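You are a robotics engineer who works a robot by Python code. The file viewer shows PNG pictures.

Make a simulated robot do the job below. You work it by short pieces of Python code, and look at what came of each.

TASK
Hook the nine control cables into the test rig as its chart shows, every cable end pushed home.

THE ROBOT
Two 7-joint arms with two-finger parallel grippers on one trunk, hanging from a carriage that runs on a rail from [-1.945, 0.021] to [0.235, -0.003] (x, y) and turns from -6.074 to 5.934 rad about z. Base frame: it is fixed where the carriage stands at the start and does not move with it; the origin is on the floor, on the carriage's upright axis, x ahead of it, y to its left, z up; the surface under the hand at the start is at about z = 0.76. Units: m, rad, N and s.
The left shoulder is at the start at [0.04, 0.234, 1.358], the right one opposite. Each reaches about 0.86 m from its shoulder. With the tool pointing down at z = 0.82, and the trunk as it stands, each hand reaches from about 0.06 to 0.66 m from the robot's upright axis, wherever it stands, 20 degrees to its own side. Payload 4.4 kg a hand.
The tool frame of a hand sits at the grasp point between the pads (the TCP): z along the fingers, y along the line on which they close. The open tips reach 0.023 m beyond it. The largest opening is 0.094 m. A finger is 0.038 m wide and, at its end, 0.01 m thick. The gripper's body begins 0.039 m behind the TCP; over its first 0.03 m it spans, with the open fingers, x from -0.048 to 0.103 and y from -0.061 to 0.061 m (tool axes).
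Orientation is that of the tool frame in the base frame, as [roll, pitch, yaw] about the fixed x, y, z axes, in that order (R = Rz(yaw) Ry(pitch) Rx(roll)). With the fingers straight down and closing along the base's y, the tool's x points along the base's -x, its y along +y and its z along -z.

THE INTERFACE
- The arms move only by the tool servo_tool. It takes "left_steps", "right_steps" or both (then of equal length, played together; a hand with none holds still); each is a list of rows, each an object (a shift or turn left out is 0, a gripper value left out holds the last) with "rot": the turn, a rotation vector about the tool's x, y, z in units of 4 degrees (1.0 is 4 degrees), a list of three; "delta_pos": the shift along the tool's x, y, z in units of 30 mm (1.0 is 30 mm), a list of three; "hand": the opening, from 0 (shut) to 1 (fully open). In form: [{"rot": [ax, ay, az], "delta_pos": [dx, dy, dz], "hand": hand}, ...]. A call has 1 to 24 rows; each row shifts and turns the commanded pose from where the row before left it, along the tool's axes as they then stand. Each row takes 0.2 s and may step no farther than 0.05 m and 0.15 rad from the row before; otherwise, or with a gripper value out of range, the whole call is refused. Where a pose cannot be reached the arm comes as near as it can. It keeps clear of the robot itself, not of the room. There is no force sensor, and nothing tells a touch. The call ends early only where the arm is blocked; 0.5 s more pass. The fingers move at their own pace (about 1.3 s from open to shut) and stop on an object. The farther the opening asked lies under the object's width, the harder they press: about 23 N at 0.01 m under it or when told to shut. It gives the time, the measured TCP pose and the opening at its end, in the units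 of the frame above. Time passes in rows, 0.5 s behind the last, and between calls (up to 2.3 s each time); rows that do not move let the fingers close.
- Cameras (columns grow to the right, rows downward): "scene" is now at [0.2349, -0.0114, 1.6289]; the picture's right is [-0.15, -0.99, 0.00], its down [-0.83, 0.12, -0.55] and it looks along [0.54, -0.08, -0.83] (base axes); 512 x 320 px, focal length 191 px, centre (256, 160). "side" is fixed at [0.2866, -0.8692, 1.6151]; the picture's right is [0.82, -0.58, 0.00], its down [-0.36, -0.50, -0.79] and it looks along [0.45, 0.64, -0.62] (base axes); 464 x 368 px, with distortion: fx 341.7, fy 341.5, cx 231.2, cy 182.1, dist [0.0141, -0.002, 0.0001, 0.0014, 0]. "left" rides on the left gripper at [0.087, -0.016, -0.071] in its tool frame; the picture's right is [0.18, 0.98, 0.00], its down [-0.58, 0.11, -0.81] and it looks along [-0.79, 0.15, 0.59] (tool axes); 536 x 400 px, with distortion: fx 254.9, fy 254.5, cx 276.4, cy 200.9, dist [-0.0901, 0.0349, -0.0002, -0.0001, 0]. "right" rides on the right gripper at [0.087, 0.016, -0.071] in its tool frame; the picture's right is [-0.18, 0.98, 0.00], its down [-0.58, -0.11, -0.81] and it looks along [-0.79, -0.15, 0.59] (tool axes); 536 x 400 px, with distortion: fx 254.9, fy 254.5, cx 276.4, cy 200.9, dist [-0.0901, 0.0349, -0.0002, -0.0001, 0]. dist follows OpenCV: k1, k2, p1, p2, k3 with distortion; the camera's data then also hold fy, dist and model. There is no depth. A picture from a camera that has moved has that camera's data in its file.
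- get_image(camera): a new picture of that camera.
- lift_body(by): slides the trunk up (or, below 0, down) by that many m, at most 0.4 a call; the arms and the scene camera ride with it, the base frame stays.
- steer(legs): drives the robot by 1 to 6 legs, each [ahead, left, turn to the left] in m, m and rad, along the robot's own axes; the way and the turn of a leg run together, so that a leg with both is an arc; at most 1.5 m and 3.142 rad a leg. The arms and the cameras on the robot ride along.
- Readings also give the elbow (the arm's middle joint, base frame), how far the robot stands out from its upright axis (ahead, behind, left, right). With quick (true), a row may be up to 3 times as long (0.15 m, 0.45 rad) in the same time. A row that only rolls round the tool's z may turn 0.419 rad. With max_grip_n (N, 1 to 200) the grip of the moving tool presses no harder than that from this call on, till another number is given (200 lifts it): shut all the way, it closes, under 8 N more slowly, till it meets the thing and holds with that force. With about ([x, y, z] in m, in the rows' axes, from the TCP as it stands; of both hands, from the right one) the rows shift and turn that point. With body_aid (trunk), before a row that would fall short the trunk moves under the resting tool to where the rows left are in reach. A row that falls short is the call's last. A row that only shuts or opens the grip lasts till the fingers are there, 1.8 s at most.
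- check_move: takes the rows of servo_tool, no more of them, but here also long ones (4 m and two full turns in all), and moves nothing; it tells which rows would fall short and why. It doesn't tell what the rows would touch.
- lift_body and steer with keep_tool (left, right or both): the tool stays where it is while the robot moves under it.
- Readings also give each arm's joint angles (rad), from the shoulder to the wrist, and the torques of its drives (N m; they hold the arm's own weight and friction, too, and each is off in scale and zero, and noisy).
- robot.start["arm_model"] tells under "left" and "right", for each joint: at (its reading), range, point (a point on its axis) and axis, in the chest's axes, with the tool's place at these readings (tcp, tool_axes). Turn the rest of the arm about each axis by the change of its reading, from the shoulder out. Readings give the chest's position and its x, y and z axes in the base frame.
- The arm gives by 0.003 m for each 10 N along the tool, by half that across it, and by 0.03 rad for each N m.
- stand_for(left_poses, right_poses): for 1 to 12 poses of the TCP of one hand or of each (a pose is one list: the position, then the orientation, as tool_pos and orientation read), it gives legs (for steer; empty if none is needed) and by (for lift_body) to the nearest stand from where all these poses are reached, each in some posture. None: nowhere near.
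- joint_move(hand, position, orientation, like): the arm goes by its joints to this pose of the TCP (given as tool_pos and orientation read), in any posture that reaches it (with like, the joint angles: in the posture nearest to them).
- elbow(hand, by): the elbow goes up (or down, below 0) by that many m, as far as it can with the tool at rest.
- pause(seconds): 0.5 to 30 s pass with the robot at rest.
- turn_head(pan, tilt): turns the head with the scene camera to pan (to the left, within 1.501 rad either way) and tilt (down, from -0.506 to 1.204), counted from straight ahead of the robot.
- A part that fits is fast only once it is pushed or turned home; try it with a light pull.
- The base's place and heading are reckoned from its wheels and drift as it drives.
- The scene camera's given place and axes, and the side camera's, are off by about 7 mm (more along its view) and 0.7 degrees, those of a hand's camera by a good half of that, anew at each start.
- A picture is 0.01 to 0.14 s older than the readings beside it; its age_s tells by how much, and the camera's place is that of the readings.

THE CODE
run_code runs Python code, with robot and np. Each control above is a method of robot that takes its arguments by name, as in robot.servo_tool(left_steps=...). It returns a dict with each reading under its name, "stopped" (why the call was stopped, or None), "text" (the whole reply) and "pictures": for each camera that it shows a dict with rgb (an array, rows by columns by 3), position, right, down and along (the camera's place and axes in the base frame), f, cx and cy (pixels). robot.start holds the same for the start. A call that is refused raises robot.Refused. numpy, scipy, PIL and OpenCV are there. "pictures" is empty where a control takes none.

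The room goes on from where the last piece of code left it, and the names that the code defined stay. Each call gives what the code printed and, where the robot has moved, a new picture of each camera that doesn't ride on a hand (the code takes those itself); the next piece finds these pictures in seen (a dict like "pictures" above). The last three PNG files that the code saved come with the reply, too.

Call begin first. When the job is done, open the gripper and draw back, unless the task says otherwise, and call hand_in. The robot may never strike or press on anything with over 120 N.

Request:
begin()

```text
The code runs in /workdir/runs/start0.
t: 0.0
left_tool_pos: [0.5411, 0.2331, 0.9994]
left_orientation: [3.142, 0.001, 3.141]
left_grip_width: 0.094
left_joint angles: [0.499, 0.216, -0.255, 1.581, 0.342, -2.011, 0.279]
left_joint torques: [12.82, 2.33, 3.78, 8.11, 0.06, -0.04, -0.14]
left_elbow: [0.2434, 0.3093, 1.0473]
right_tool_pos: [0.5616, -0.2619, 1.2991]
right_orientation: [3.141, 0.0, -3.141]
right_grip_width: 0.0939
right_joint angles: [1.477, 0.74, -1.133, 1.6, -1.634, 1.946, -2.309]
right_joint torques: [23.5, 1.34, 8.43, 0.17, -0.1, 0.0, 0.06]
right_elbow: [0.3379, -0.467, 1.345]
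trunk travel left (down, up): [-0.495, 0.275]
robot x, y, heading: [0.0018, -0.0032, 0.002]
stands out: [0.617, 0.094, 0.374, 0.548]
chest position: [0.0005, -0.0003, 1.3595]
chest axes: [[1.0, 0.0, 0.0], [0.0, 1.0, 0.0], [0.0, 0.0, 1.0]]
head pan, tilt: [-0.15, 0.988]
at 0 s; pictures: scene, side
```

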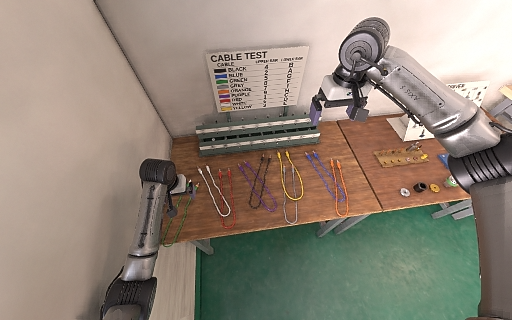

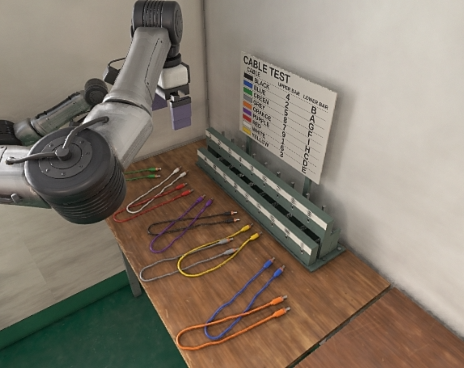

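```python
import cv2, json
from PIL import Image
print({k:(v if k!='pictures' and k!='arm_model' and k!='text' else None) for k,v in robot.start.items()})
print(robot.start['arm_model'])
for c,p in robot.start['pictures'].items():
    print(c,{k:v for k,v in p.items() if k!='rgb'})
def save(name,rgb,s=2,crop=None):
    im=np.array(rgb)
    if crop is not None: im=im[crop[1]:crop[3],crop[0]:crop[2]]
    im=cv2.resize(im,None,fx=s,fy=s,interpolation=cv2.INTER_CUBIC)
    Image.fromarray(im).save(name)
r=robot.get_image(camera='left'); print(r['text']); pl=r['pictures']['left']
r=robot.get_image(camera='right'); pr=r['pictures']['right']
print({k:v for k,v in pl.items() if k!='rgb'})
save('l.png',pl['rgb']);save('r.png',pr['rgb'])
save('s.png',robot.start['pictures']['scene']['rgb'],5,(150,40,380,250))
```

```text
{'stopped': None, 'text': None, 't': 0.0, 'left_tool_pos': [0.5411, 0.2331, 0.9994], 'left_orientation': [3.142, 0.001, 3.141], 'left_grip_width': 0.094, 'left_joint angles': [0.499, 0.216, -0.255, 1.581, 0.342, -2.011, 0.279], 'left_joint torques': [12.82, 2.33, 3.78, 8.11, 0.06, -0.04, -0.14], 'left_elbow': [0.2434, 0.3093, 1.0473], 'right_tool_pos': [0.5616, -0.2619, 1.2991], 'right_orientation': [3.141, 0.0, -3.141], 'right_grip_width': 0.0939, 'right_joint angles': [1.477, 0.74, -1.133, 1.6, -1.634, 1.946, -2.309], 'right_joint torques': [23.5, 1.34, 8.43, 0.17, -0.1, 0.0, 0.06], 'right_elbow': [0.3379, -0.467, 1.345], 'trunk travel left (down, up)': [-0.495, 0.275], 'robot x, y, heading': [0.0018, -0.0032, 0.002], 'stands out': [0.617, 0.094, 0.374, 0.548], 'chest position': [0.0005, -0.0003, 1.3595], 'chest axes': [[1.0, 0.0, 0.0], [0.0, 1.0, 0.0], [0.0, 0.0, 1.0]], 'head pan, tilt': [-0.15, 0.988], 'pictures': None, 'arm_model': None}
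{'left': {'at': [0.50004, 0.21607, -0.25569, 1.58127, 0.34174, -2.0101, 0.2789], 'range': [[-1.15192, 2.96706], [-0.40143, 2.56563], [-2.56563, 2.56563], [0.03491, 2.51327], [-2.86234, 2.86234], [-2.00713, 2.00713], [-3.00197, 3.00197]], 'point': [[0.04, 0.1614, 0.0], [0.04, 0.2344, 0.0], [0.0926, 0.2584, -0.0963], [0.2427, 0.3069, -0.308], [0.3483, 0.2876, -0.2904], [0.5409, 0.2324, -0.1963], [0.5409, 0.2324, -0.2513]], 'axis': [[0.0, -1.0, 0.0], [0.8776, 0.0, 0.4794], [-0.4682, -0.2144, 0.8572], [-0.1225, -0.945, -0.3033], [-0.8702, 0.2492, -0.4251], [-0.2753, -0.9614, 0.0], [0.0002, 0.0, 1.0]], 'slides': [False, False, False, False, False, False, False], 'tcp': [0.5409, 0.2324, -0.3583], 'tool_axes': [[-1.0, 0.0, 0.0002], [0.0, 1.0, 0.0], [-0.0002, 0.0, -1.0]]}, 'right': {'at': [1.47637, 0.73932, -1.13237, 1.59994, -1.63433, 1.94639, -2.30872], 'range': [[-1.15192, 2.96706], [-0.40143, 2.56563], [-2.56563, 2.56563], [0.03491, 2.51327], [-2.86234, 2.86234], [-2.00713, 2.00713], [-3.00197, 3.00197]], 'point': [[0.04, -0.1614, 0.0], [0.04, -0.2343, 0.0], [0.1226, -0.3101, -0.0078], [0.3357, -0.4658, -0.0147], [0.4245, -0.4145, 0.0217], [0.563, -0.2621, 0.1029], [0.563, -0.2621, 0.0479]], 'axis': [[0.0, -1.0, 0.0], [-0.0943, 0.0, -0.9955], [0.7356, -0.6738, -0.0697], [-0.1994, -0.3137, 0.9284], [0.6256, 0.6884, 0.3669], [-0.74, 0.6726, -0.0001], [0.0002, 0.0001, -1.0]], 'slides': [False, False, False, False, False, False, False], 'tcp': [0.563, -0.2621, -0.0591], 'tool_axes': [[-1.0, -0.0002, -0.0002], [-0.0002, 1.0, 0.0001], [0.0002, 0.0001, -1.0]]}}
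scene {'position': array([ 0.2349, -0.0114,  1.6289]), 'right': array([-0.1497, -0.9887,  0.    ]), 'down': array([-0.8252,  0.125 , -0.5508]), 'along': array([ 0.5446, -0.0825, -0.8346]), 'f': 190.8, 'cx': 256.0, 'cy': 160.0, 'age_s': 0.101}
right {'position': array([ 0.4775, -0.2456,  1.3714]), 'right': array([ 1.835e-01,  9.830e-01, -6.000e-04]), 'down': array([ 0.5816, -0.108 ,  0.8062]), 'along': array([ 0.7925, -0.1484, -0.5916]), 'f': 254.9, 'cx': 276.4, 'cy': 200.9, 'fy': 254.5, 'dist': array([-0.0901,  0.0349, -0.0002, -0.0001,  0.    ]), 'model': 'radial', 'age_s': 0.115}
left {'position': array([0.454 , 0.2166, 1.0721]), 'right': array([-1.850e-01,  9.827e-01, -4.000e-04]), 'down': array([0.5822, 0.11  , 0.8056]), 'along': array([ 0.7917,  0.1489, -0.5924]), 'f': 254.9, 'cx': 276.4, 'cy': 200.9, 'fy': 254.5, 'dist': array([-0.0901,  0.0349, -0.0002, -0.0001,  0.    ]), 'model': 'radial', 'age_s': 0.101}
side {'position': array([ 0.2866, -0.8692,  1.6151]), 'right': array([ 0.8157, -0.5784,  0.    ]), 'down': array([-0.3577, -0.5045, -0.7858]), 'along': array([ 0.4546,  0.641 , -0.6184]), 'f': 341.7, 'cx': 231.2, 'cy': 182.1, 'fy': 341.5, 'dist': array([ 0.0141, -0.002 ,  0.0001,  0.0014,  0.    ]), 'model': 'radial', 'age_s': 0.114}
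taken
{'position': array([0.454 , 0.2166, 1.0721]), 'right': array([-1.850e-01,  9.827e-01, -4.000e-04]), 'down': array([0.5822, 0.11  , 0.8056]), 'along': array([ 0.7917,  0.1489, -0.5924]), 'f': 254.9, 'cx': 276.4, 'cy': 200.9, 'fy': 254.5, 'dist': array([-0.0901,  0.0349, -0.0002, -0.0001,  0.    ]), 'model': 'radial', 'age_s': 0.101}
at 0 s; pictures: l.png, r.png, s.png
```

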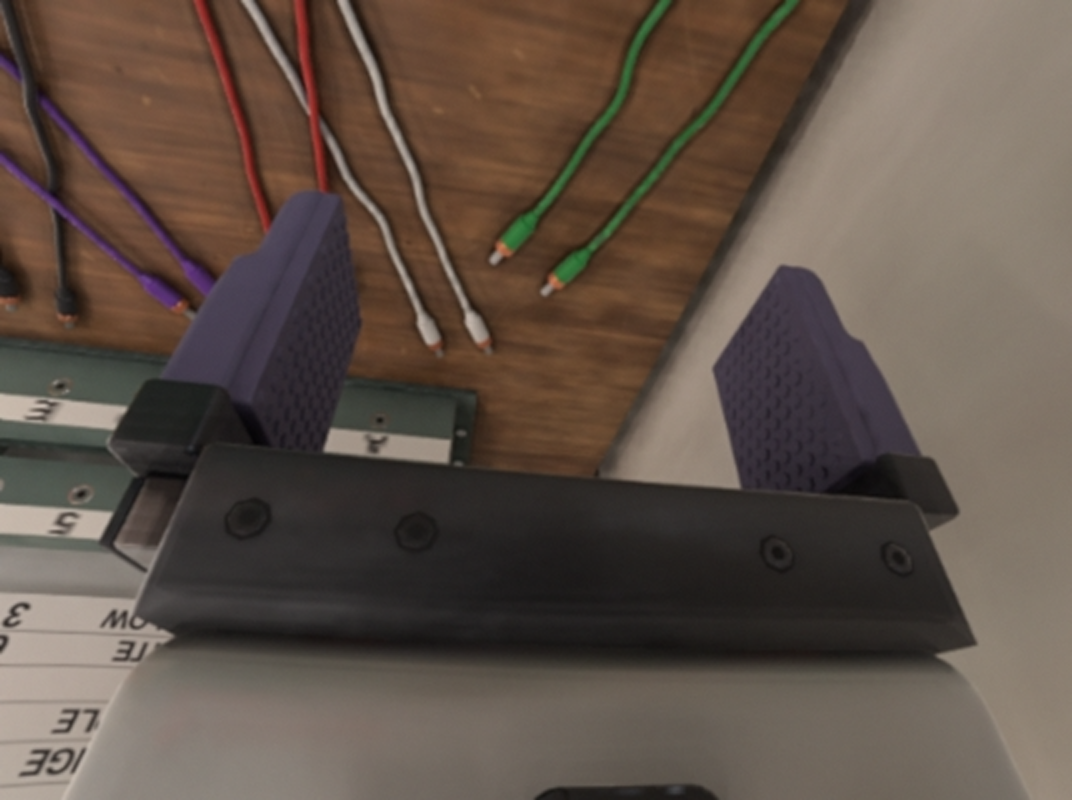

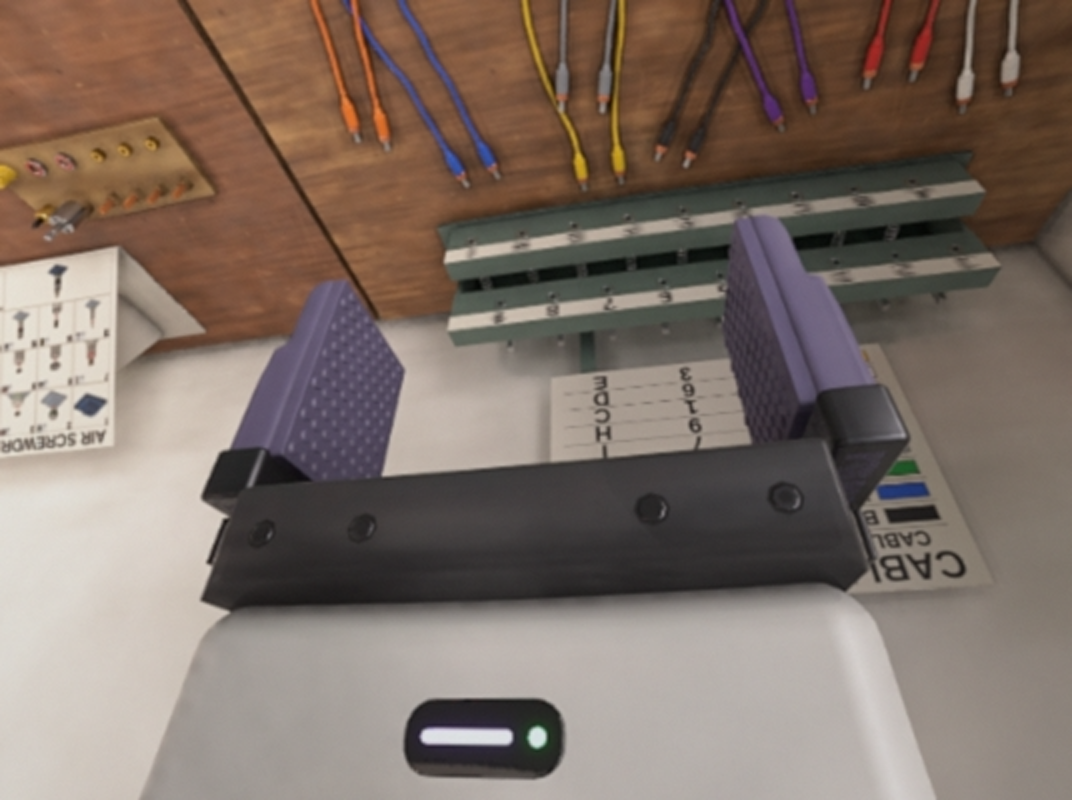

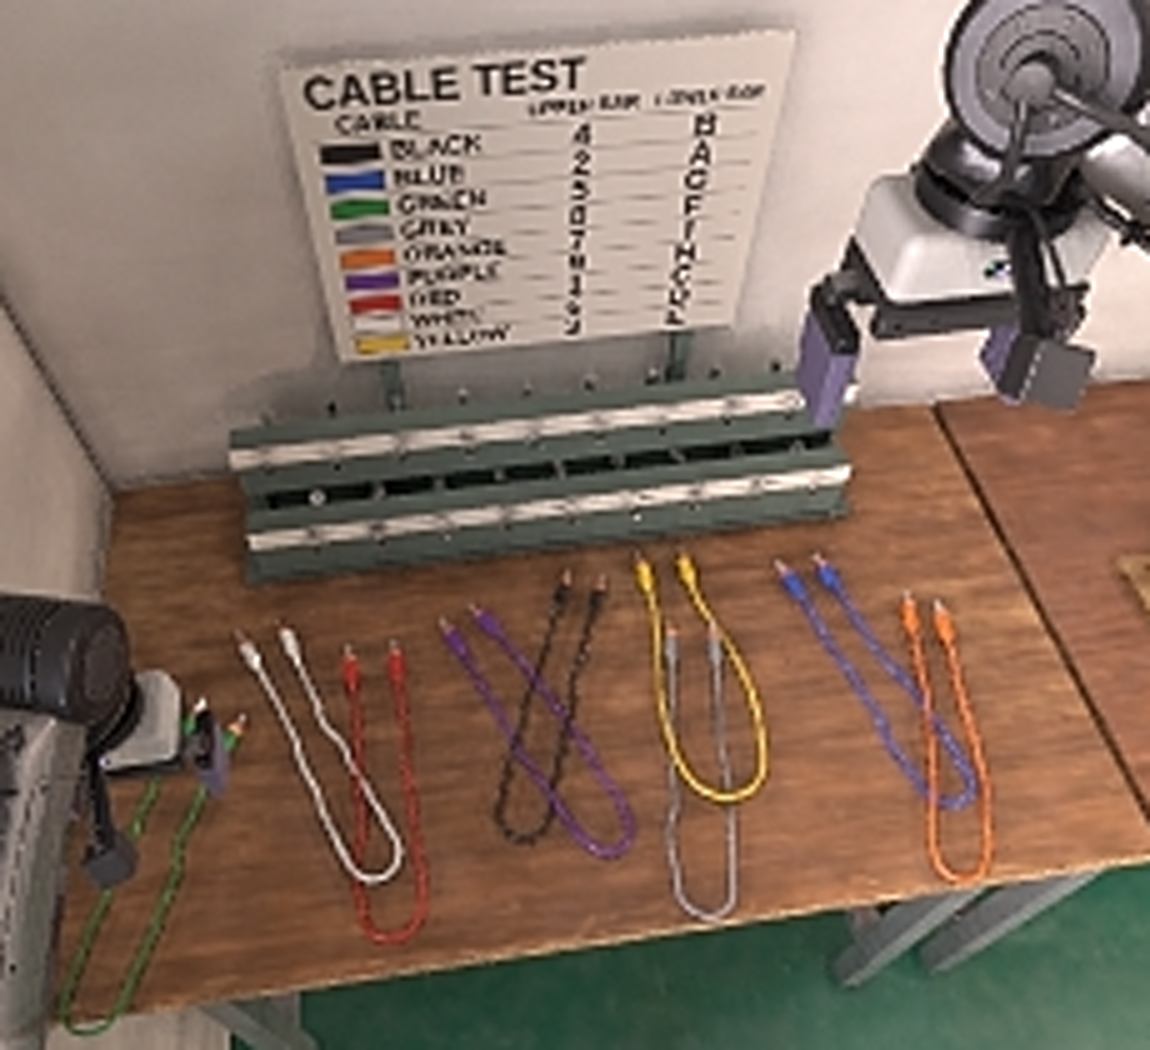

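```python
from scipy.spatial.transform import Rotation as Rot
np.set_printoptions(precision=4,suppress=True,linewidth=150)
def Kd(p):
    K=np.array([[p['f'],0,p['cx']],[0,p.get('fy',p['f']),p['cy']],[0,0,1.]])
    d=np.array(p.get('dist',np.zeros(5)),float)
    return K,d
def Rc(p): return np.array([p['right'],p['down'],p['along']]).T
def ray(p,u,v):
    K,d=Kd(p)
    x=cv2.undistortPointsIter(np.array([[[u,v]]],float),K,d,None,None,(cv2.TERM_CRITERIA_COUNT|cv2.TERM_CRITERIA_EPS,50,1e-9))[0,0]
    w=Rc(p)@np.array([x[0],x[1],1]); return np.array(p['position']),w/np.linalg.norm(w)
def onz(p,u,v,z):
    o,w=ray(p,u,v); return o+w*(z-o[2])/w[2]
def proj(p,P):
    P=np.atleast_2d(P); K,d=Kd(p)
    Q=(P-p['position'])@Rc(p)
    return cv2.projectPoints(Q.reshape(-1,1,3),np.zeros(3),np.zeros(3),K,d)[0][:,0]
def tri(obs):
    A=np.zeros((3,3));b=np.zeros(3);rs=[]
    for p,u,v in obs:
        o,w=ray(p,u,v);M=np.eye(3)-np.outer(w,w);A+=M;b+=M@o;rs.append((o,M))
    P=np.linalg.solve(A,b)
    return P,[round(float(np.linalg.norm(M@(P-o))),4) for o,M in rs]
S0=robot.start['pictures']['scene'];D0=robot.start['pictures']['side']
save('d.png',D0['rgb'],6,(180,40,370,290))
def sc(x,y): return (150+(x+.5)/5-.5,40+(y+.5)/5-.5)
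for n,xy in dict(baseL=(248,582),baseR=(850,515),tabBL=(112,495),tabFL=(60,1015),tabFR=(1150,860),white=(245,645),orange=(942,610),green=(235,725)).items():
    print(n,onz(S0,*sc(*xy),0.76))
```

```text
baseL [0.8751 0.2095 0.76  ]
baseR [ 0.8663 -0.4805  0.76  ]
tabBL [1.0254 0.3695 0.76  ]
tabFL [0.4466 0.3617 0.76  ]
tabFR [ 0.4332 -0.6202  0.76  ]
white [0.7934 0.2116 0.76  ]
orange [ 0.725  -0.5357  0.76  ]
green [0.7001 0.2202 0.76  ]
at 0 s; pictures: d.png
```

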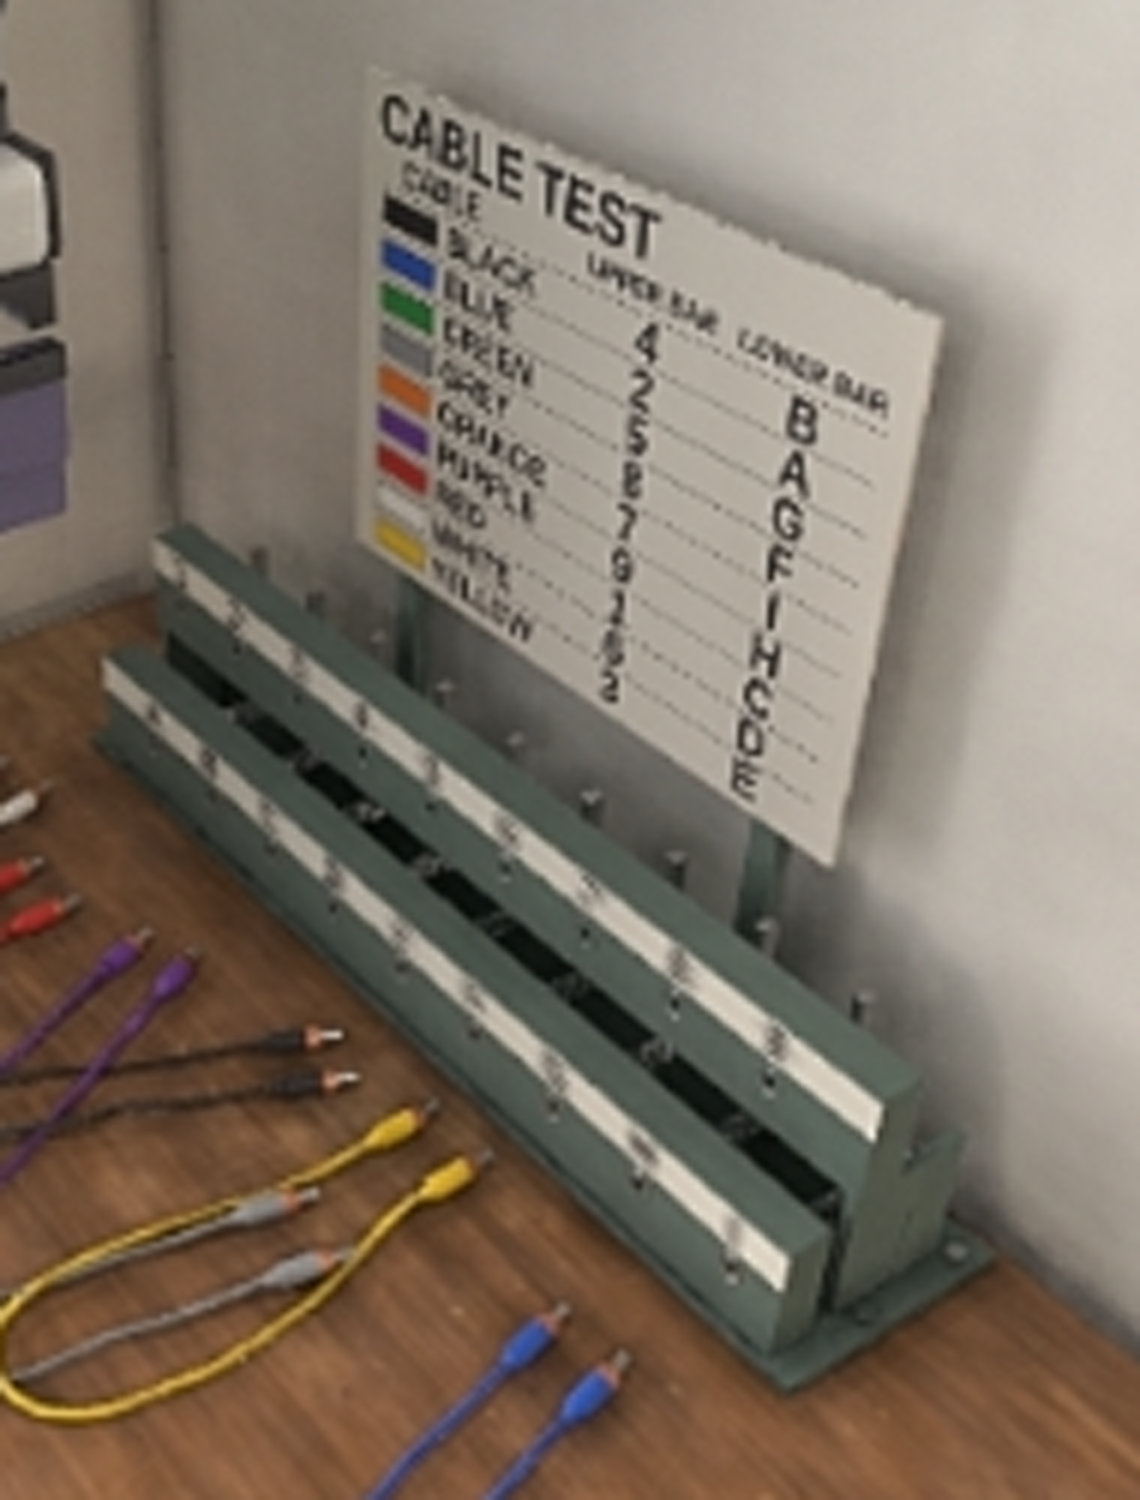

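```python
def ds(x,y): return (180+(x+.5)/6-.5,40+(y+.5)/6-.5)
pts=dict(chartTL=((282,68),(372,65)),chartTR=((795,32),(945,318)),chartBR=((730,325),(833,866)),chartBL=((342,362),(362,535)),
 upTL=((230,448),(155,542)),loTL=((247,533),(103,657)),loTR=((850,462),(788,1260)),baseFR=((850,515),(790,1392)),baseFL=((248,582),(92,743)),
 blue1=((781,563),(562,1308)),blue2=((819,556),(625,1355)),yel1=((640,555),(432,1105)))
for n,(a,b) in pts.items():
    print(n,tri([(S0,*sc(*a)),(D0,*ds(*b))]))
print('floor edge',onz(S0,196,252,0),onz(S0,195,318,0))
print('corner',onz(S0,171,139,0.76),onz(D0,206,138,0.76))
save('s.png',S0['rgb'],3)
save('d.png',D0['rgb'],3)
```

```text
chartTL (array([0.9905, 0.0655, 1.2515]), [0.0026, 0.0026])
chartTR (array([ 0.9978, -0.3399,  1.2448]), [0.0027, 0.0027])
chartBR (array([ 0.9986, -0.34  ,  0.9444]), [0.0003, 0.0003])
chartBL (array([0.9931, 0.069 , 0.955 ]), [0.0007, 0.0007])
upTL (array([0.9093, 0.1849, 0.9288]), [0.0046, 0.0046])
loTL (array([0.8641, 0.187 , 0.852 ]), [0.004, 0.004])
loTR (array([ 0.8697, -0.4593,  0.841 ]), [0.0069, 0.0069])
baseFR (array([ 0.8629, -0.4799,  0.7597]), [0.0029, 0.0029])
baseFL (array([0.8609, 0.2057, 0.771 ]), [0.0049, 0.0049])
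blue1 (array([ 0.8009, -0.377 ,  0.7681]), [0.0046, 0.0046])
blue2 (array([ 0.8038, -0.4206,  0.771 ]), [0.0031, 0.0031])
yel1 (array([ 0.8336, -0.224 ,  0.7719]), [0.0037, 0.0037])
floor edge [0.5218 0.416  0.    ] [0.1202 0.414  0.    ]
corner [1.0231 0.375  0.76  ] [1.0155 0.3695 0.76  ]
at 0 s; pictures: s.png, d.png
```

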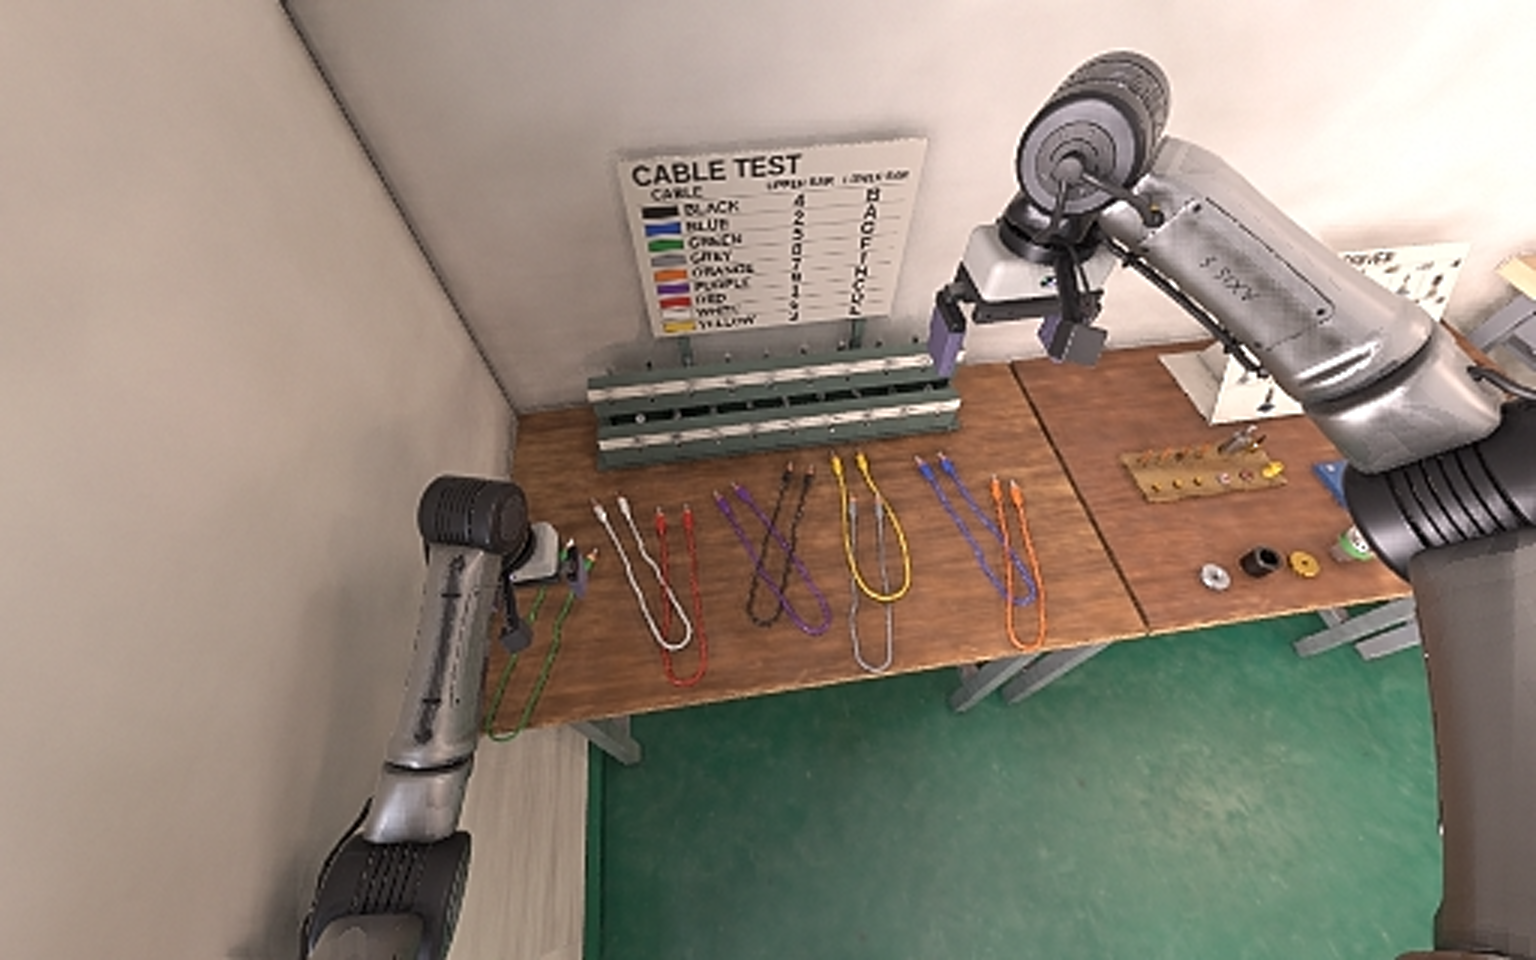

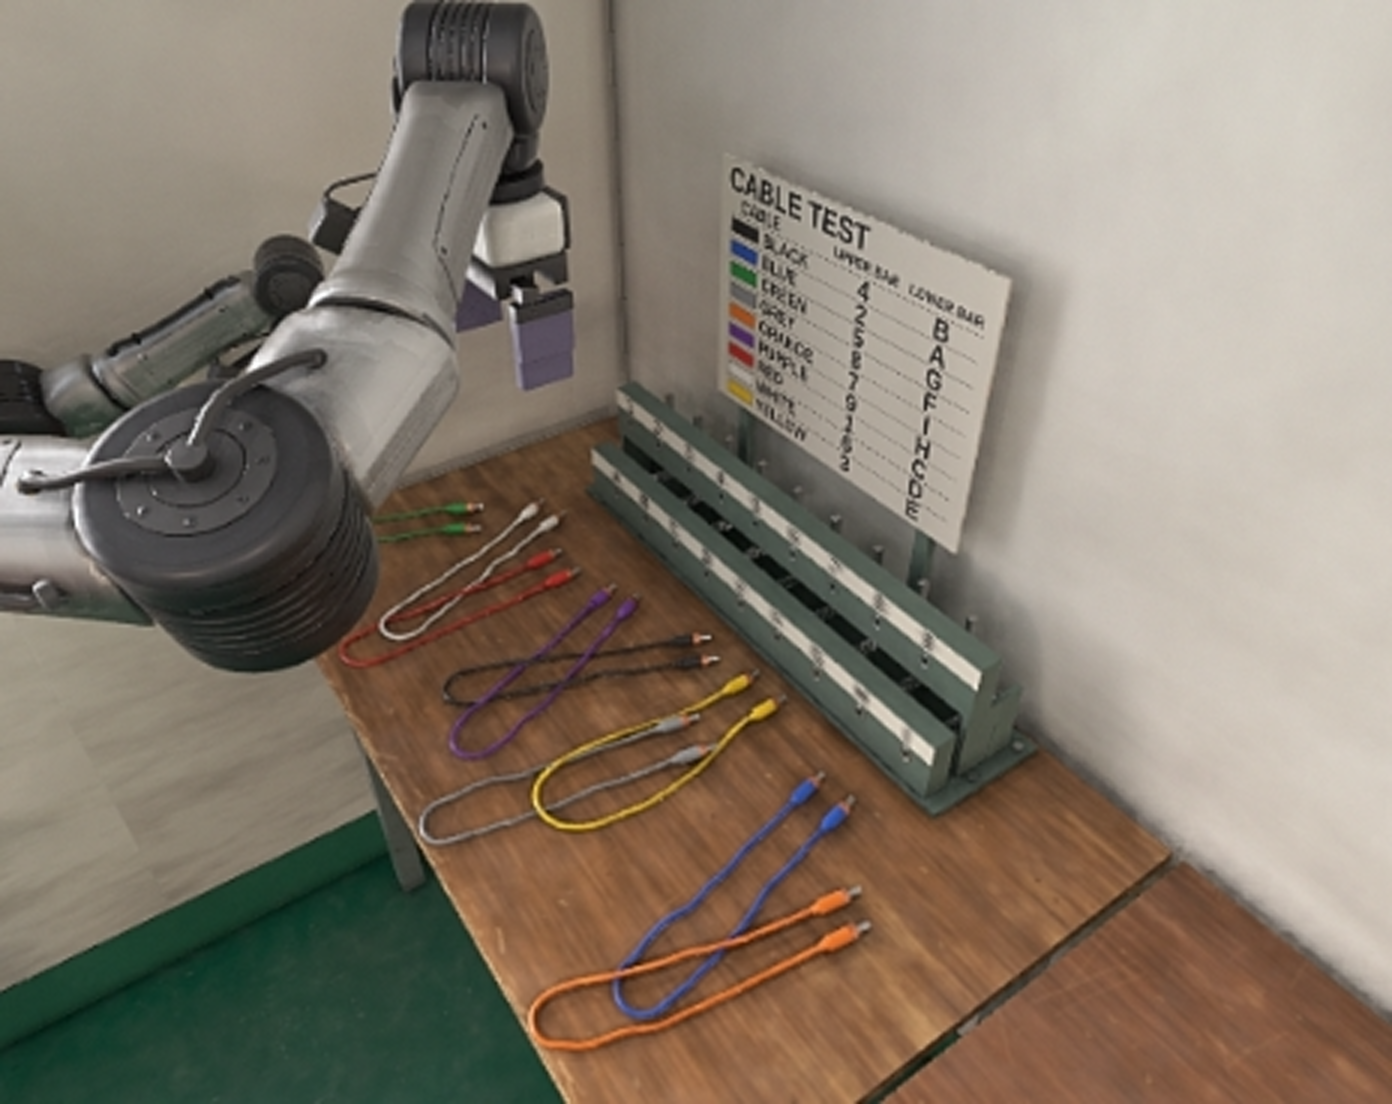

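```python
import time
AM=robot.start['arm_model']
def fk(h,q):
    m=AM[h];T=np.eye(4);pts=[]
    for i in range(7):
        a=np.array(m['axis'][i]);a=a/np.linalg.norm(a);p=np.array(m['point'][i])
        pts.append(T[:3,:3]@p+T[:3,3])
        R=Rot.from_rotvec(a*(q[i]-m['at'][i])).as_matrix();X=np.eye(4);X[:3,:3]=R;X[:3,3]=p-R@p
        T=T@X
    return T[:3,:3]@np.array(m['tcp'])+T[:3,3],T[:3,:3]@np.array(m['tool_axes']).T,np.array(pts)
def Rz(a): return Rot.from_euler('z',a).as_matrix()
def Rdown(yaw=0,pitch=0):
    # yaw: direction in which the tool's -x points; pitch>0: tool -x dips downward
    return Rz(yaw)@Rot.from_euler('y',pitch).as_matrix()@np.diag([-1.,1,-1])
def eul(R): return Rot.from_matrix(R).as_euler('xyz').tolist()
from scipy.optimize import least_squares
def ik(h,P,R,chest,head,q0,w=0.01):
    Pc=Rz(-head)@(np.array(P)-chest);Rc_=Rz(-head)@R
    rg=np.array(AM[h]['range'])
    def f(q):
        p,r,_=fk(h,q);return np.r_[(p-Pc)*10,Rot.from_matrix(r@Rc_.T).as_rotvec()*2,w*(q-q0)]
    s=least_squares(f,np.clip(q0,rg[:,0]+.06,rg[:,1]-.06),bounds=(rg[:,0]+.05,rg[:,1]-.05))
    p,r,pts=fk(h,s.x)
    return s.x,np.linalg.norm(s.fun[:6]),(Rz(head)@pts.T).T+chest
q0=np.array(AM['right']['at'])
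for head,cz in [(0.5,1.26),(0.6,1.30)]:
    print(head,cz)
    for P,yaw in [((.84,.143,.832),0),((.883,.143,.91),0),((.84,-.137,.832),0),((.84,-.417,.832),0),((.883,-.417,.91),0),((.66,.28,.785),-.3),((.70,-.54,.785),0),((.55,-.1,.785),0),((.75,.2,.785),.3)]:
        q,e,pts=ik('right',P,Rdown(yaw),np.array([.235,0,cz]),head,np.array([.9,.6,-.8,1.2,-1.0,1.3,-2.]))
        print(P,q.round(2),round(e,3),pts[3].round(2))
print(robot.stand_for(right_poses=[list(P)+eul(Rdown(y)) for P,y in [((.84,.143,.832),0),((.883,.143,.91),0),((.84,-.417,.832),0),((.883,-.417,.91),0),((.66,.28,.785),-.3),((.70,-.54,.785),0)]])['text'])
```

```text
0.5 1.26
(0.84, 0.143, 0.832) [ 1.05  0.41 -1.42  1.14 -1.98  1.32 -1.9 ] 0.0 [ 0.71 -0.14  1.09]
(0.883, 0.143, 0.91) [ 1.18  0.43 -1.39  1.11 -1.9   1.42 -1.97] 0.0 [ 0.73 -0.14  1.13]
(0.84, -0.137, 0.832) [ 0.72  1.05 -1.15  1.61 -1.99  1.25 -2.1 ] 0.0 [ 0.66 -0.39  1.11]
(0.84, -0.417, 0.832) [ 0.47  1.45 -1.16  1.4  -1.56  0.88 -2.73] 0.0 [ 0.6  -0.49  1.2 ]
(0.883, -0.417, 0.91) [ 0.6   1.49 -1.07  1.37 -1.55  1.1  -2.78] 0.0 [ 0.6  -0.49  1.22]
(0.66, 0.28, 0.785) [ 0.94  0.06 -1.5   1.12 -2.16  1.33 -1.23] 0.0 [ 0.65 -0.03  1.04]
(0.7, -0.54, 0.785) [ 1.38  1.65 -2.52  1.46 -1.36  0.45 -2.95] 0.056 [ 0.55 -0.52  1.24]
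(0.55, -0.1, 0.785) [ 0.23  0.98 -1.19  2.23 -2.6   1.38 -1.43] 0.0 [ 0.58 -0.41  1.03]
(0.75, 0.2, 0.785) [ 0.99  0.27 -1.51  1.17 -2.06  1.27 -1.99] 0.0 [ 0.69 -0.1   1.06]
0.6 1.3
(0.84, 0.143, 0.832) [ 0.96  0.51 -1.38  1.16 -2.02  1.25 -1.87] 0.0 [ 0.72 -0.14  1.11]
(0.883, 0.143, 0.91) [ 1.08  0.55 -1.35  1.17 -1.94  1.37 -1.93] 0.0 [ 0.74 -0.14  1.15]
(0.84, -0.137, 0.832) [ 0.59  1.12 -1.14  1.59 -1.99  1.11 -2.07] 0.0 [ 0.68 -0.37  1.15]
(0.84, -0.417, 0.832) [ 0.34  1.48 -1.25  1.33 -1.4   0.68 -2.79] 0.0 [ 0.63 -0.46  1.24]
(0.883, -0.417, 0.91) [ 0.49  1.56 -1.2   1.34 -1.39  0.87 -2.83] 0.0 [ 0.63 -0.47  1.28]
(0.66, 0.28, 0.785) [ 0.87  0.14 -1.47  1.11 -2.2   1.27 -1.22] 0.0 [ 0.65 -0.03  1.06]
(0.7, -0.54, 0.785) [-1.1   1.17  0.21  1.36 -1.65  0.63 -2.95] 0.099 [ 0.5  -0.52  1.21]
(0.55, -0.1, 0.785) [ 0.09  0.99 -1.15  2.15 -2.68  1.26 -1.37] 0.0 [ 0.6  -0.4   1.07]
(0.75, 0.2, 0.785) [ 0.91  0.36 -1.48  1.16 -2.1   1.2  -1.97] 0.0 [ 0.69 -0.09  1.08]
legs: [[0.2322, -0.0025, 0.0], [0.0, 0.0, 0.524]]
by: -0.3
at 0 s; pictures: scene, side
```

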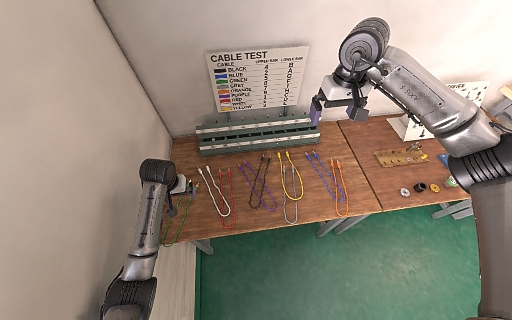

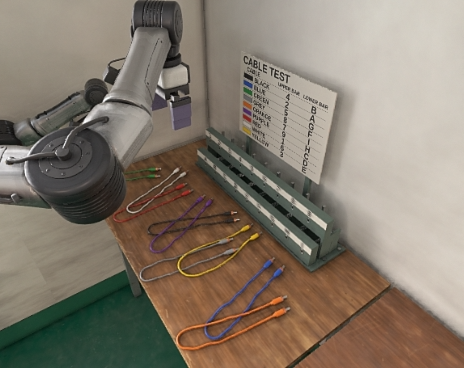

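```python
ST=dict(robot.start)
def upd(r):
    for k,v in r.items():
        if k not in('pictures',): ST[k]=v
    return r
def pose(h='right'):
    return np.array(ST[h+'_tool_pos']),Rot.from_euler('xyz',ST[h+'_orientation']).as_matrix()
def mkrows(p0,R0,way,step=0.03,rstep=0.1,hand=None):
    rows=[]
    for (P,R) in way:
        P=np.array(P,float)
        if R is None: R=R0
        rv=Rot.from_matrix(R0.T@R).as_rotvec()
        n=max(1,int(np.ceil(np.linalg.norm(P-p0)/step-1e-6)),int(np.ceil(np.linalg.norm(rv)/rstep-1e-6)))
        d=(P-p0)/n;Rk=R0
        for k in range(n):
            row={'delta_pos':(Rk.T@d/0.03).tolist(),'rot':(rv/n/np.radians(4)).tolist()}
            if hand is not None: row['hand']=float(hand)
            rows.append(row);Rk=Rk@Rot.from_rotvec(rv/n).as_matrix()
        p0,R0=P,R
    return rows
def brief(h='right'):
    p,R=pose(h)
    return f"t={ST['t']} {h} p={p} e={np.array(ST[h+'_orientation'])} w={ST[h+'_grip_width']} q={np.array(ST[h+'_joint angles']).round(2)} el={np.array(ST[h+'_elbow']).round(3)} out={ST['stands out']} cz={ST['chest position'][2]} stop={ST['stopped']}"
def path(way,h='right',step=0.03,rstep=0.1,hand=None,v=False,**kw):
    p0,R0=pose(h);rows=mkrows(p0,R0,way,step,rstep,hand)
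    for i in range(0,len(rows),24):
        r=upd(robot.servo_tool(**{h+'_steps':rows[i:i+24]},**kw))
        if r['stopped']:
            print('STOPPED',r['text']);return r
    if v: print(brief(h))
    return r
def goto(P,R=None,h='right',**kw): return path([(P,R)],h,**kw)
def chk(way,h='right'):
    p0,R0=pose(h);rows=mkrows(p0,R0,way,0.1,0.3)
    return robot.check_move(**{h+'_steps':rows})
r=chk([((0.45,0.18,0.95),None),((0.3,0.16,0.9),None),((0.22,0.16,0.8),None)],'left');print(r['text'])
r=goto((0.50,0.19,0.97),None,'left',v=True);print(r['text']);print(r['pictures'].keys())
```

```text
every row is in reach
t=1.1 left p=[0.4992 0.1897 0.9699] e=[3.14  0.003 3.141] w=0.094 q=[ 0.38  0.17 -0.31  1.69  0.29 -2.    0.35] el=[0.205 0.288 1.023] out=[0.618, 0.094, 0.354, 0.548] cz=1.3595 stop=None
t: 1.1
left_tool_pos: [0.4992, 0.1897, 0.9699]
left_orientation: [3.14, 0.003, 3.141]
left_grip_width: 0.094
left_joint angles: [0.382, 0.168, -0.307, 1.688, 0.29, -1.995, 0.354]
left_joint torques: [11.49, 0.0, 3.4, 7.92, 0.15, -0.16, -0.16]
left_elbow: [0.2047, 0.2883, 1.0232]
right_tool_pos: [0.5617, -0.2618, 1.2992]
right_orientation: [3.141, 0.0, -3.141]
right_grip_width: 0.0939
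right_joint angles: [1.477, 0.74, -1.133, 1.6, -1.634, 1.946, -2.309]
right_joint torques: [23.15, 1.75, 8.43, -0.02, -0.14, 0.0, 0.03]
right_elbow: [0.3379, -0.467, 1.345]
left joints allow a turn about the tool's z of: [4.014, -2.618]
trunk travel left (down, up): [-0.495, 0.275]
robot x, y, heading: [0.0018, -0.0032, 0.002]
stands out: [0.618, 0.094, 0.354, 0.548]
chest position: [0.0006, -0.0002, 1.3595]
chest axes: [[1.0, 0.0, 0.0001], [0.0, 1.0, 0.0001], [-0.0001, -0.0001, 1.0]]
head pan, tilt: [-0.15, 0.988]
dict_keys([])
at 1 s; pictures: scene, side
```

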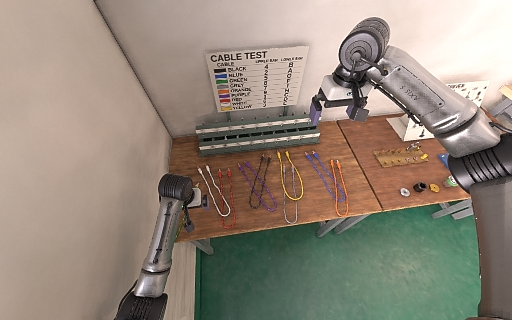

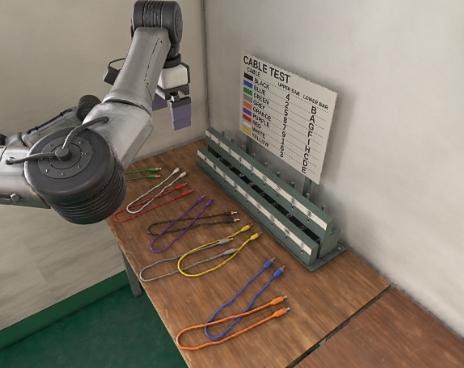

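```python
for P,pt in [((0.45,0.17,0.97),-0.2),((0.39,0.15,0.97),-0.45),((0.33,0.14,0.97),-0.65),((0.28,0.14,0.97),-0.8)]:
    r=goto(P,Rdown(0,pt),'left',v=True)
    if ST['stands out'][2]>0.378 or r['stopped']: break
```

```text
t=2.0 left p=[0.45   0.1679 0.9719] e=[-3.141  0.201 -3.138] w=0.094 q=[ 0.2   0.19 -0.36  1.96  0.19 -1.88  0.42] el=[0.143 0.296 1.004] out=[0.618, 0.094, 0.361, 0.548] cz=1.3595 stop=None
t=3.1 left p=[0.3916 0.1526 0.9684] e=[-3.141  0.451  3.138] w=0.094 q=[-0.02  0.24 -0.44  2.18 -0.   -1.66  0.5 ] el=[0.062 0.309 0.988] out=[0.618, 0.094, 0.379, 0.548] cz=1.3595 stop=None
at 3 s; pictures: scene, side
```

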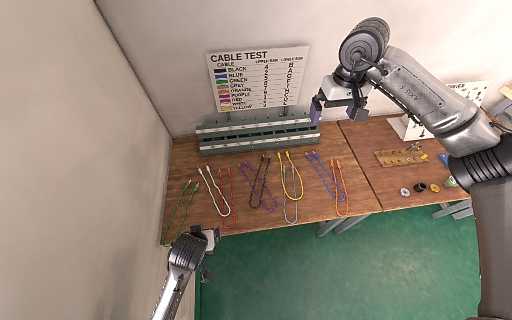

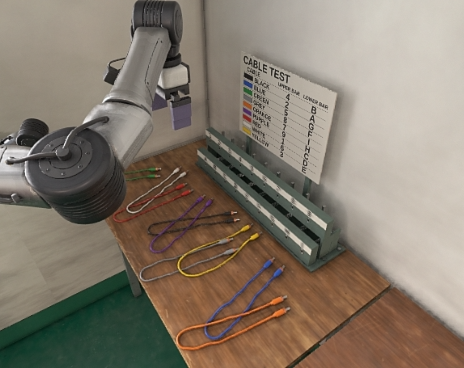

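```python
r=upd(robot.elbow(hand='left',by=-0.008));print(brief('left'))
if ST['stands out'][2]<0.37:
  for P,pt in [((0.35,0.15,0.95),-0.6),((0.31,0.14,0.94),-0.7),((0.28,0.13,0.94),-0.8)]:
    r=goto(P,Rdown(0,pt),'left',v=True)
    if ST['stands out'][2]>0.372 or r['stopped']: break
```

```text
t=3.6 left p=[0.3915 0.1517 0.9698] e=[-3.139  0.446  3.14 ] w=0.094 q=[-0.03  0.2  -0.41  2.18 -0.02 -1.67  0.45] el=[0.059 0.297 0.988] out=[0.617, 0.094, 0.364, 0.548] cz=1.359 stop=None
t=4.5 left p=[0.3505 0.1494 0.9501] e=[3.137 0.597 3.137] w=0.094 q=[-0.22  0.25 -0.47  2.25 -0.18 -1.43  0.52] el=[-0.013  0.313  0.994] out=[0.618, 0.094, 0.384, 0.548] cz=1.359 stop=None
at 4 s; pictures: scene, side
```

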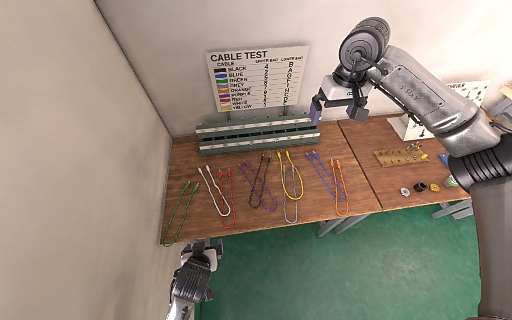

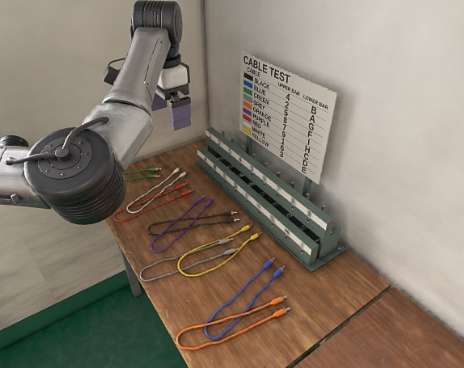

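```python
r=upd(robot.elbow(hand='left',by=-0.01));print(brief('left'))
r=upd(robot.steer(legs=[[0,0,0.25]]));print(brief('left'));print(ST['robot x, y, heading'],ST['chest position'],ST['chest axes'])
```

```text
t=4.9 left p=[0.3503 0.1493 0.95  ] e=[3.137 0.595 3.137] w=0.094 q=[-0.22  0.25 -0.47  2.25 -0.18 -1.43  0.52] el=[-0.013  0.313  0.994] out=[0.618, 0.094, 0.383, 0.548] cz=1.359 stop=None
t=6.3 left p=[0.301  0.2316 0.9498] e=[ 3.136  0.599 -2.898] w=0.094 q=[-0.22  0.25 -0.47  2.25 -0.18 -1.43  0.52] el=[-0.09   0.301  0.996] out=[0.618, 0.094, 0.383, 0.548] cz=1.359 stop=None
[0.004, -0.0021, 0.249] [0.0006, -0.0004, 1.359] [[0.969, 0.247, 0.0], [-0.247, 0.969, -0.0002], [-0.0001, 0.0002, 1.0]]
at 6 s; pictures: scene, side
```

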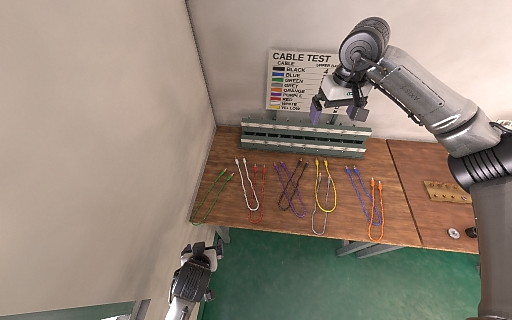

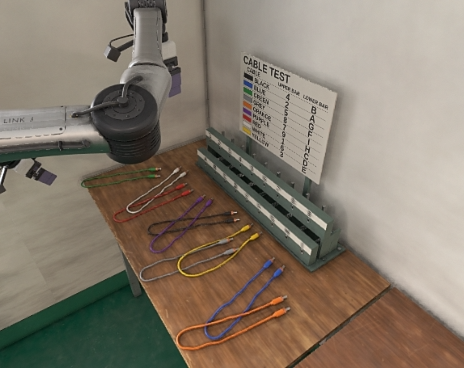

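```python
r=upd(robot.steer(legs=[[0,0,0.17]]));print(brief('left'))
hd=ST['robot x, y, heading'][2]
r=upd(robot.steer(legs=[[0.228*np.cos(hd)-0.0025*np.sin(hd),-0.228*np.sin(hd)-0.0025*np.cos(hd),0]]));print(r['text'])
```

```text
t=7.4 left p=[0.2597 0.2776 0.9504] e=[ 3.136  0.595 -2.731] w=0.094 q=[-0.22  0.25 -0.47  2.25 -0.18 -1.43  0.52] el=[-0.134  0.283  0.996] out=[0.618, 0.094, 0.383, 0.548] cz=1.359 stop=None
t: 9.5
left_tool_pos: [0.4901, 0.2739, 0.9495]
left_orientation: [3.136, 0.597, -2.734]
left_grip_width: 0.094
left_joint angles: [-0.215, 0.246, -0.466, 2.253, -0.18, -1.431, 0.517]
left_joint torques: [3.7, 0.25, 2.03, 9.15, -0.15, 0.53, -0.13]
left_elbow: [0.0919, 0.2798, 0.9943]
right_tool_pos: [0.8507, -0.016, 1.2985]
right_orientation: [-3.141, 0.0, -2.73]
right_grip_width: 0.0939
right_joint angles: [1.477, 0.738, -1.133, 1.599, -1.634, 1.948, -2.309]
right_joint torques: [23.55, 1.54, 8.66, -0.32, -0.08, 0.01, -0.01]
right_elbow: [0.7214, -0.2957, 1.3402]
trunk travel left (down, up): [-0.495, 0.275]
robot x, y, heading: [0.2331, 0.0003, 0.412]
stands out: [0.618, 0.094, 0.383, 0.548]
chest position: [0.2286, -0.0026, 1.3583]
chest axes: [[0.9166, 0.3998, 0.0003], [-0.3998, 0.9166, -0.0001], [-0.0003, 0.0, 1.0]]
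head pan, tilt: [-0.15, 0.988]
at 9 s; pictures: scene, side
```

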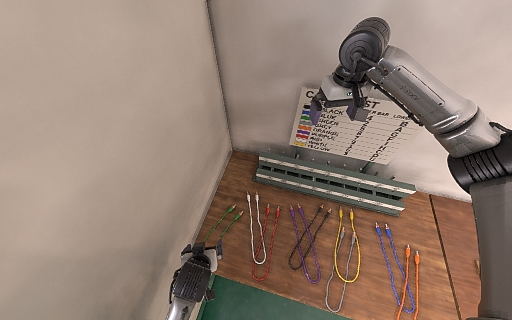

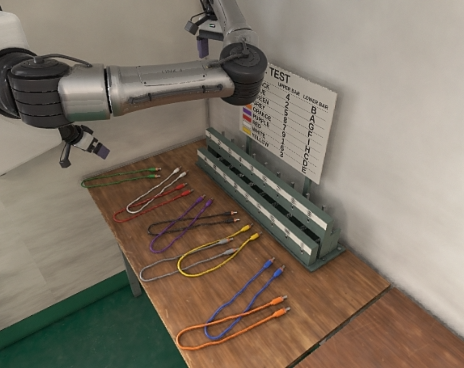

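```python
goto((0.76,-0.10,1.2),Rdown(0.1),v=True)
goto((0.45,0.25,0.97),Rz(0.41)@Rdown(0,-0.7),'left',v=True)
r=upd(robot.lift_body(by=-0.1));print(brief('left'));print(brief())
r=upd(robot.turn_head(pan=-0.55,tilt=0.95))
goto((0.72,-0.137,1.05),Rdown(0,-0.45),v=True)
def snap(c='right'):
    r=robot.get_image(camera=c);p=r['pictures'][c]
    if c in('left','right'):
        P,R=pose(c);p['tp']=P;p['tR']=R
    return p
def rsave(name,p,s=2,crop=None):
    # saves turned by 180 deg; crop is in turned-picture pixels
    save(name,p['rgb'][::-1,::-1],s,crop)
p1=snap();rsave('r.png',p1,2.5)
```

```text
t=11.1 right p=[ 0.7592 -0.101   1.2002] e=[ 3.138  0.004 -3.04 ] w=0.0939 q=[ 1.42  1.1  -1.38  2.08 -1.6   1.65 -1.86] el=[ 0.67  -0.415  1.334] out=[0.499, 0.094, 0.384, 0.627] cz=1.3561 stop=None
t=11.9 left p=[0.4488 0.2493 0.9715] e=[-3.139  0.698 -2.732] w=0.094 q=[-0.36  0.26 -0.52  2.39 -0.33 -1.35  0.56] el=[0.048 0.263 1.004] out=[0.499, 0.143, 0.391, 0.627] cz=1.3561 stop=None
t=13.6 left p=[0.4506 0.2498 0.8729] e=[-3.139  0.699 -2.729] w=0.094 q=[-0.36  0.27 -0.52  2.39 -0.33 -1.35  0.56] el=[0.047 0.263 0.905] out=[0.499, 0.142, 0.392, 0.627] cz=1.2584 stop=None
t=13.6 right p=[ 0.7574 -0.0999  1.1007] e=[ 3.137  0.003 -3.04 ] w=0.0939 q=[ 1.42  1.1  -1.37  2.08 -1.6   1.66 -1.86] el=[ 0.666 -0.417  1.234] out=[0.499, 0.142, 0.392, 0.627] cz=1.2584 stop=None
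t=16.3 right p=[ 0.718  -0.1387  1.0501] e=[-3.135  0.449 -3.138] w=0.0939 q=[ 1.27  1.26 -1.47  2.44 -2.22  1.54 -1.53] el=[ 0.627 -0.463  1.213] out=[0.441, 0.143, 0.392, 0.648] cz=1.2581 stop=None
at 16 s; pictures: scene, side, r.png
```

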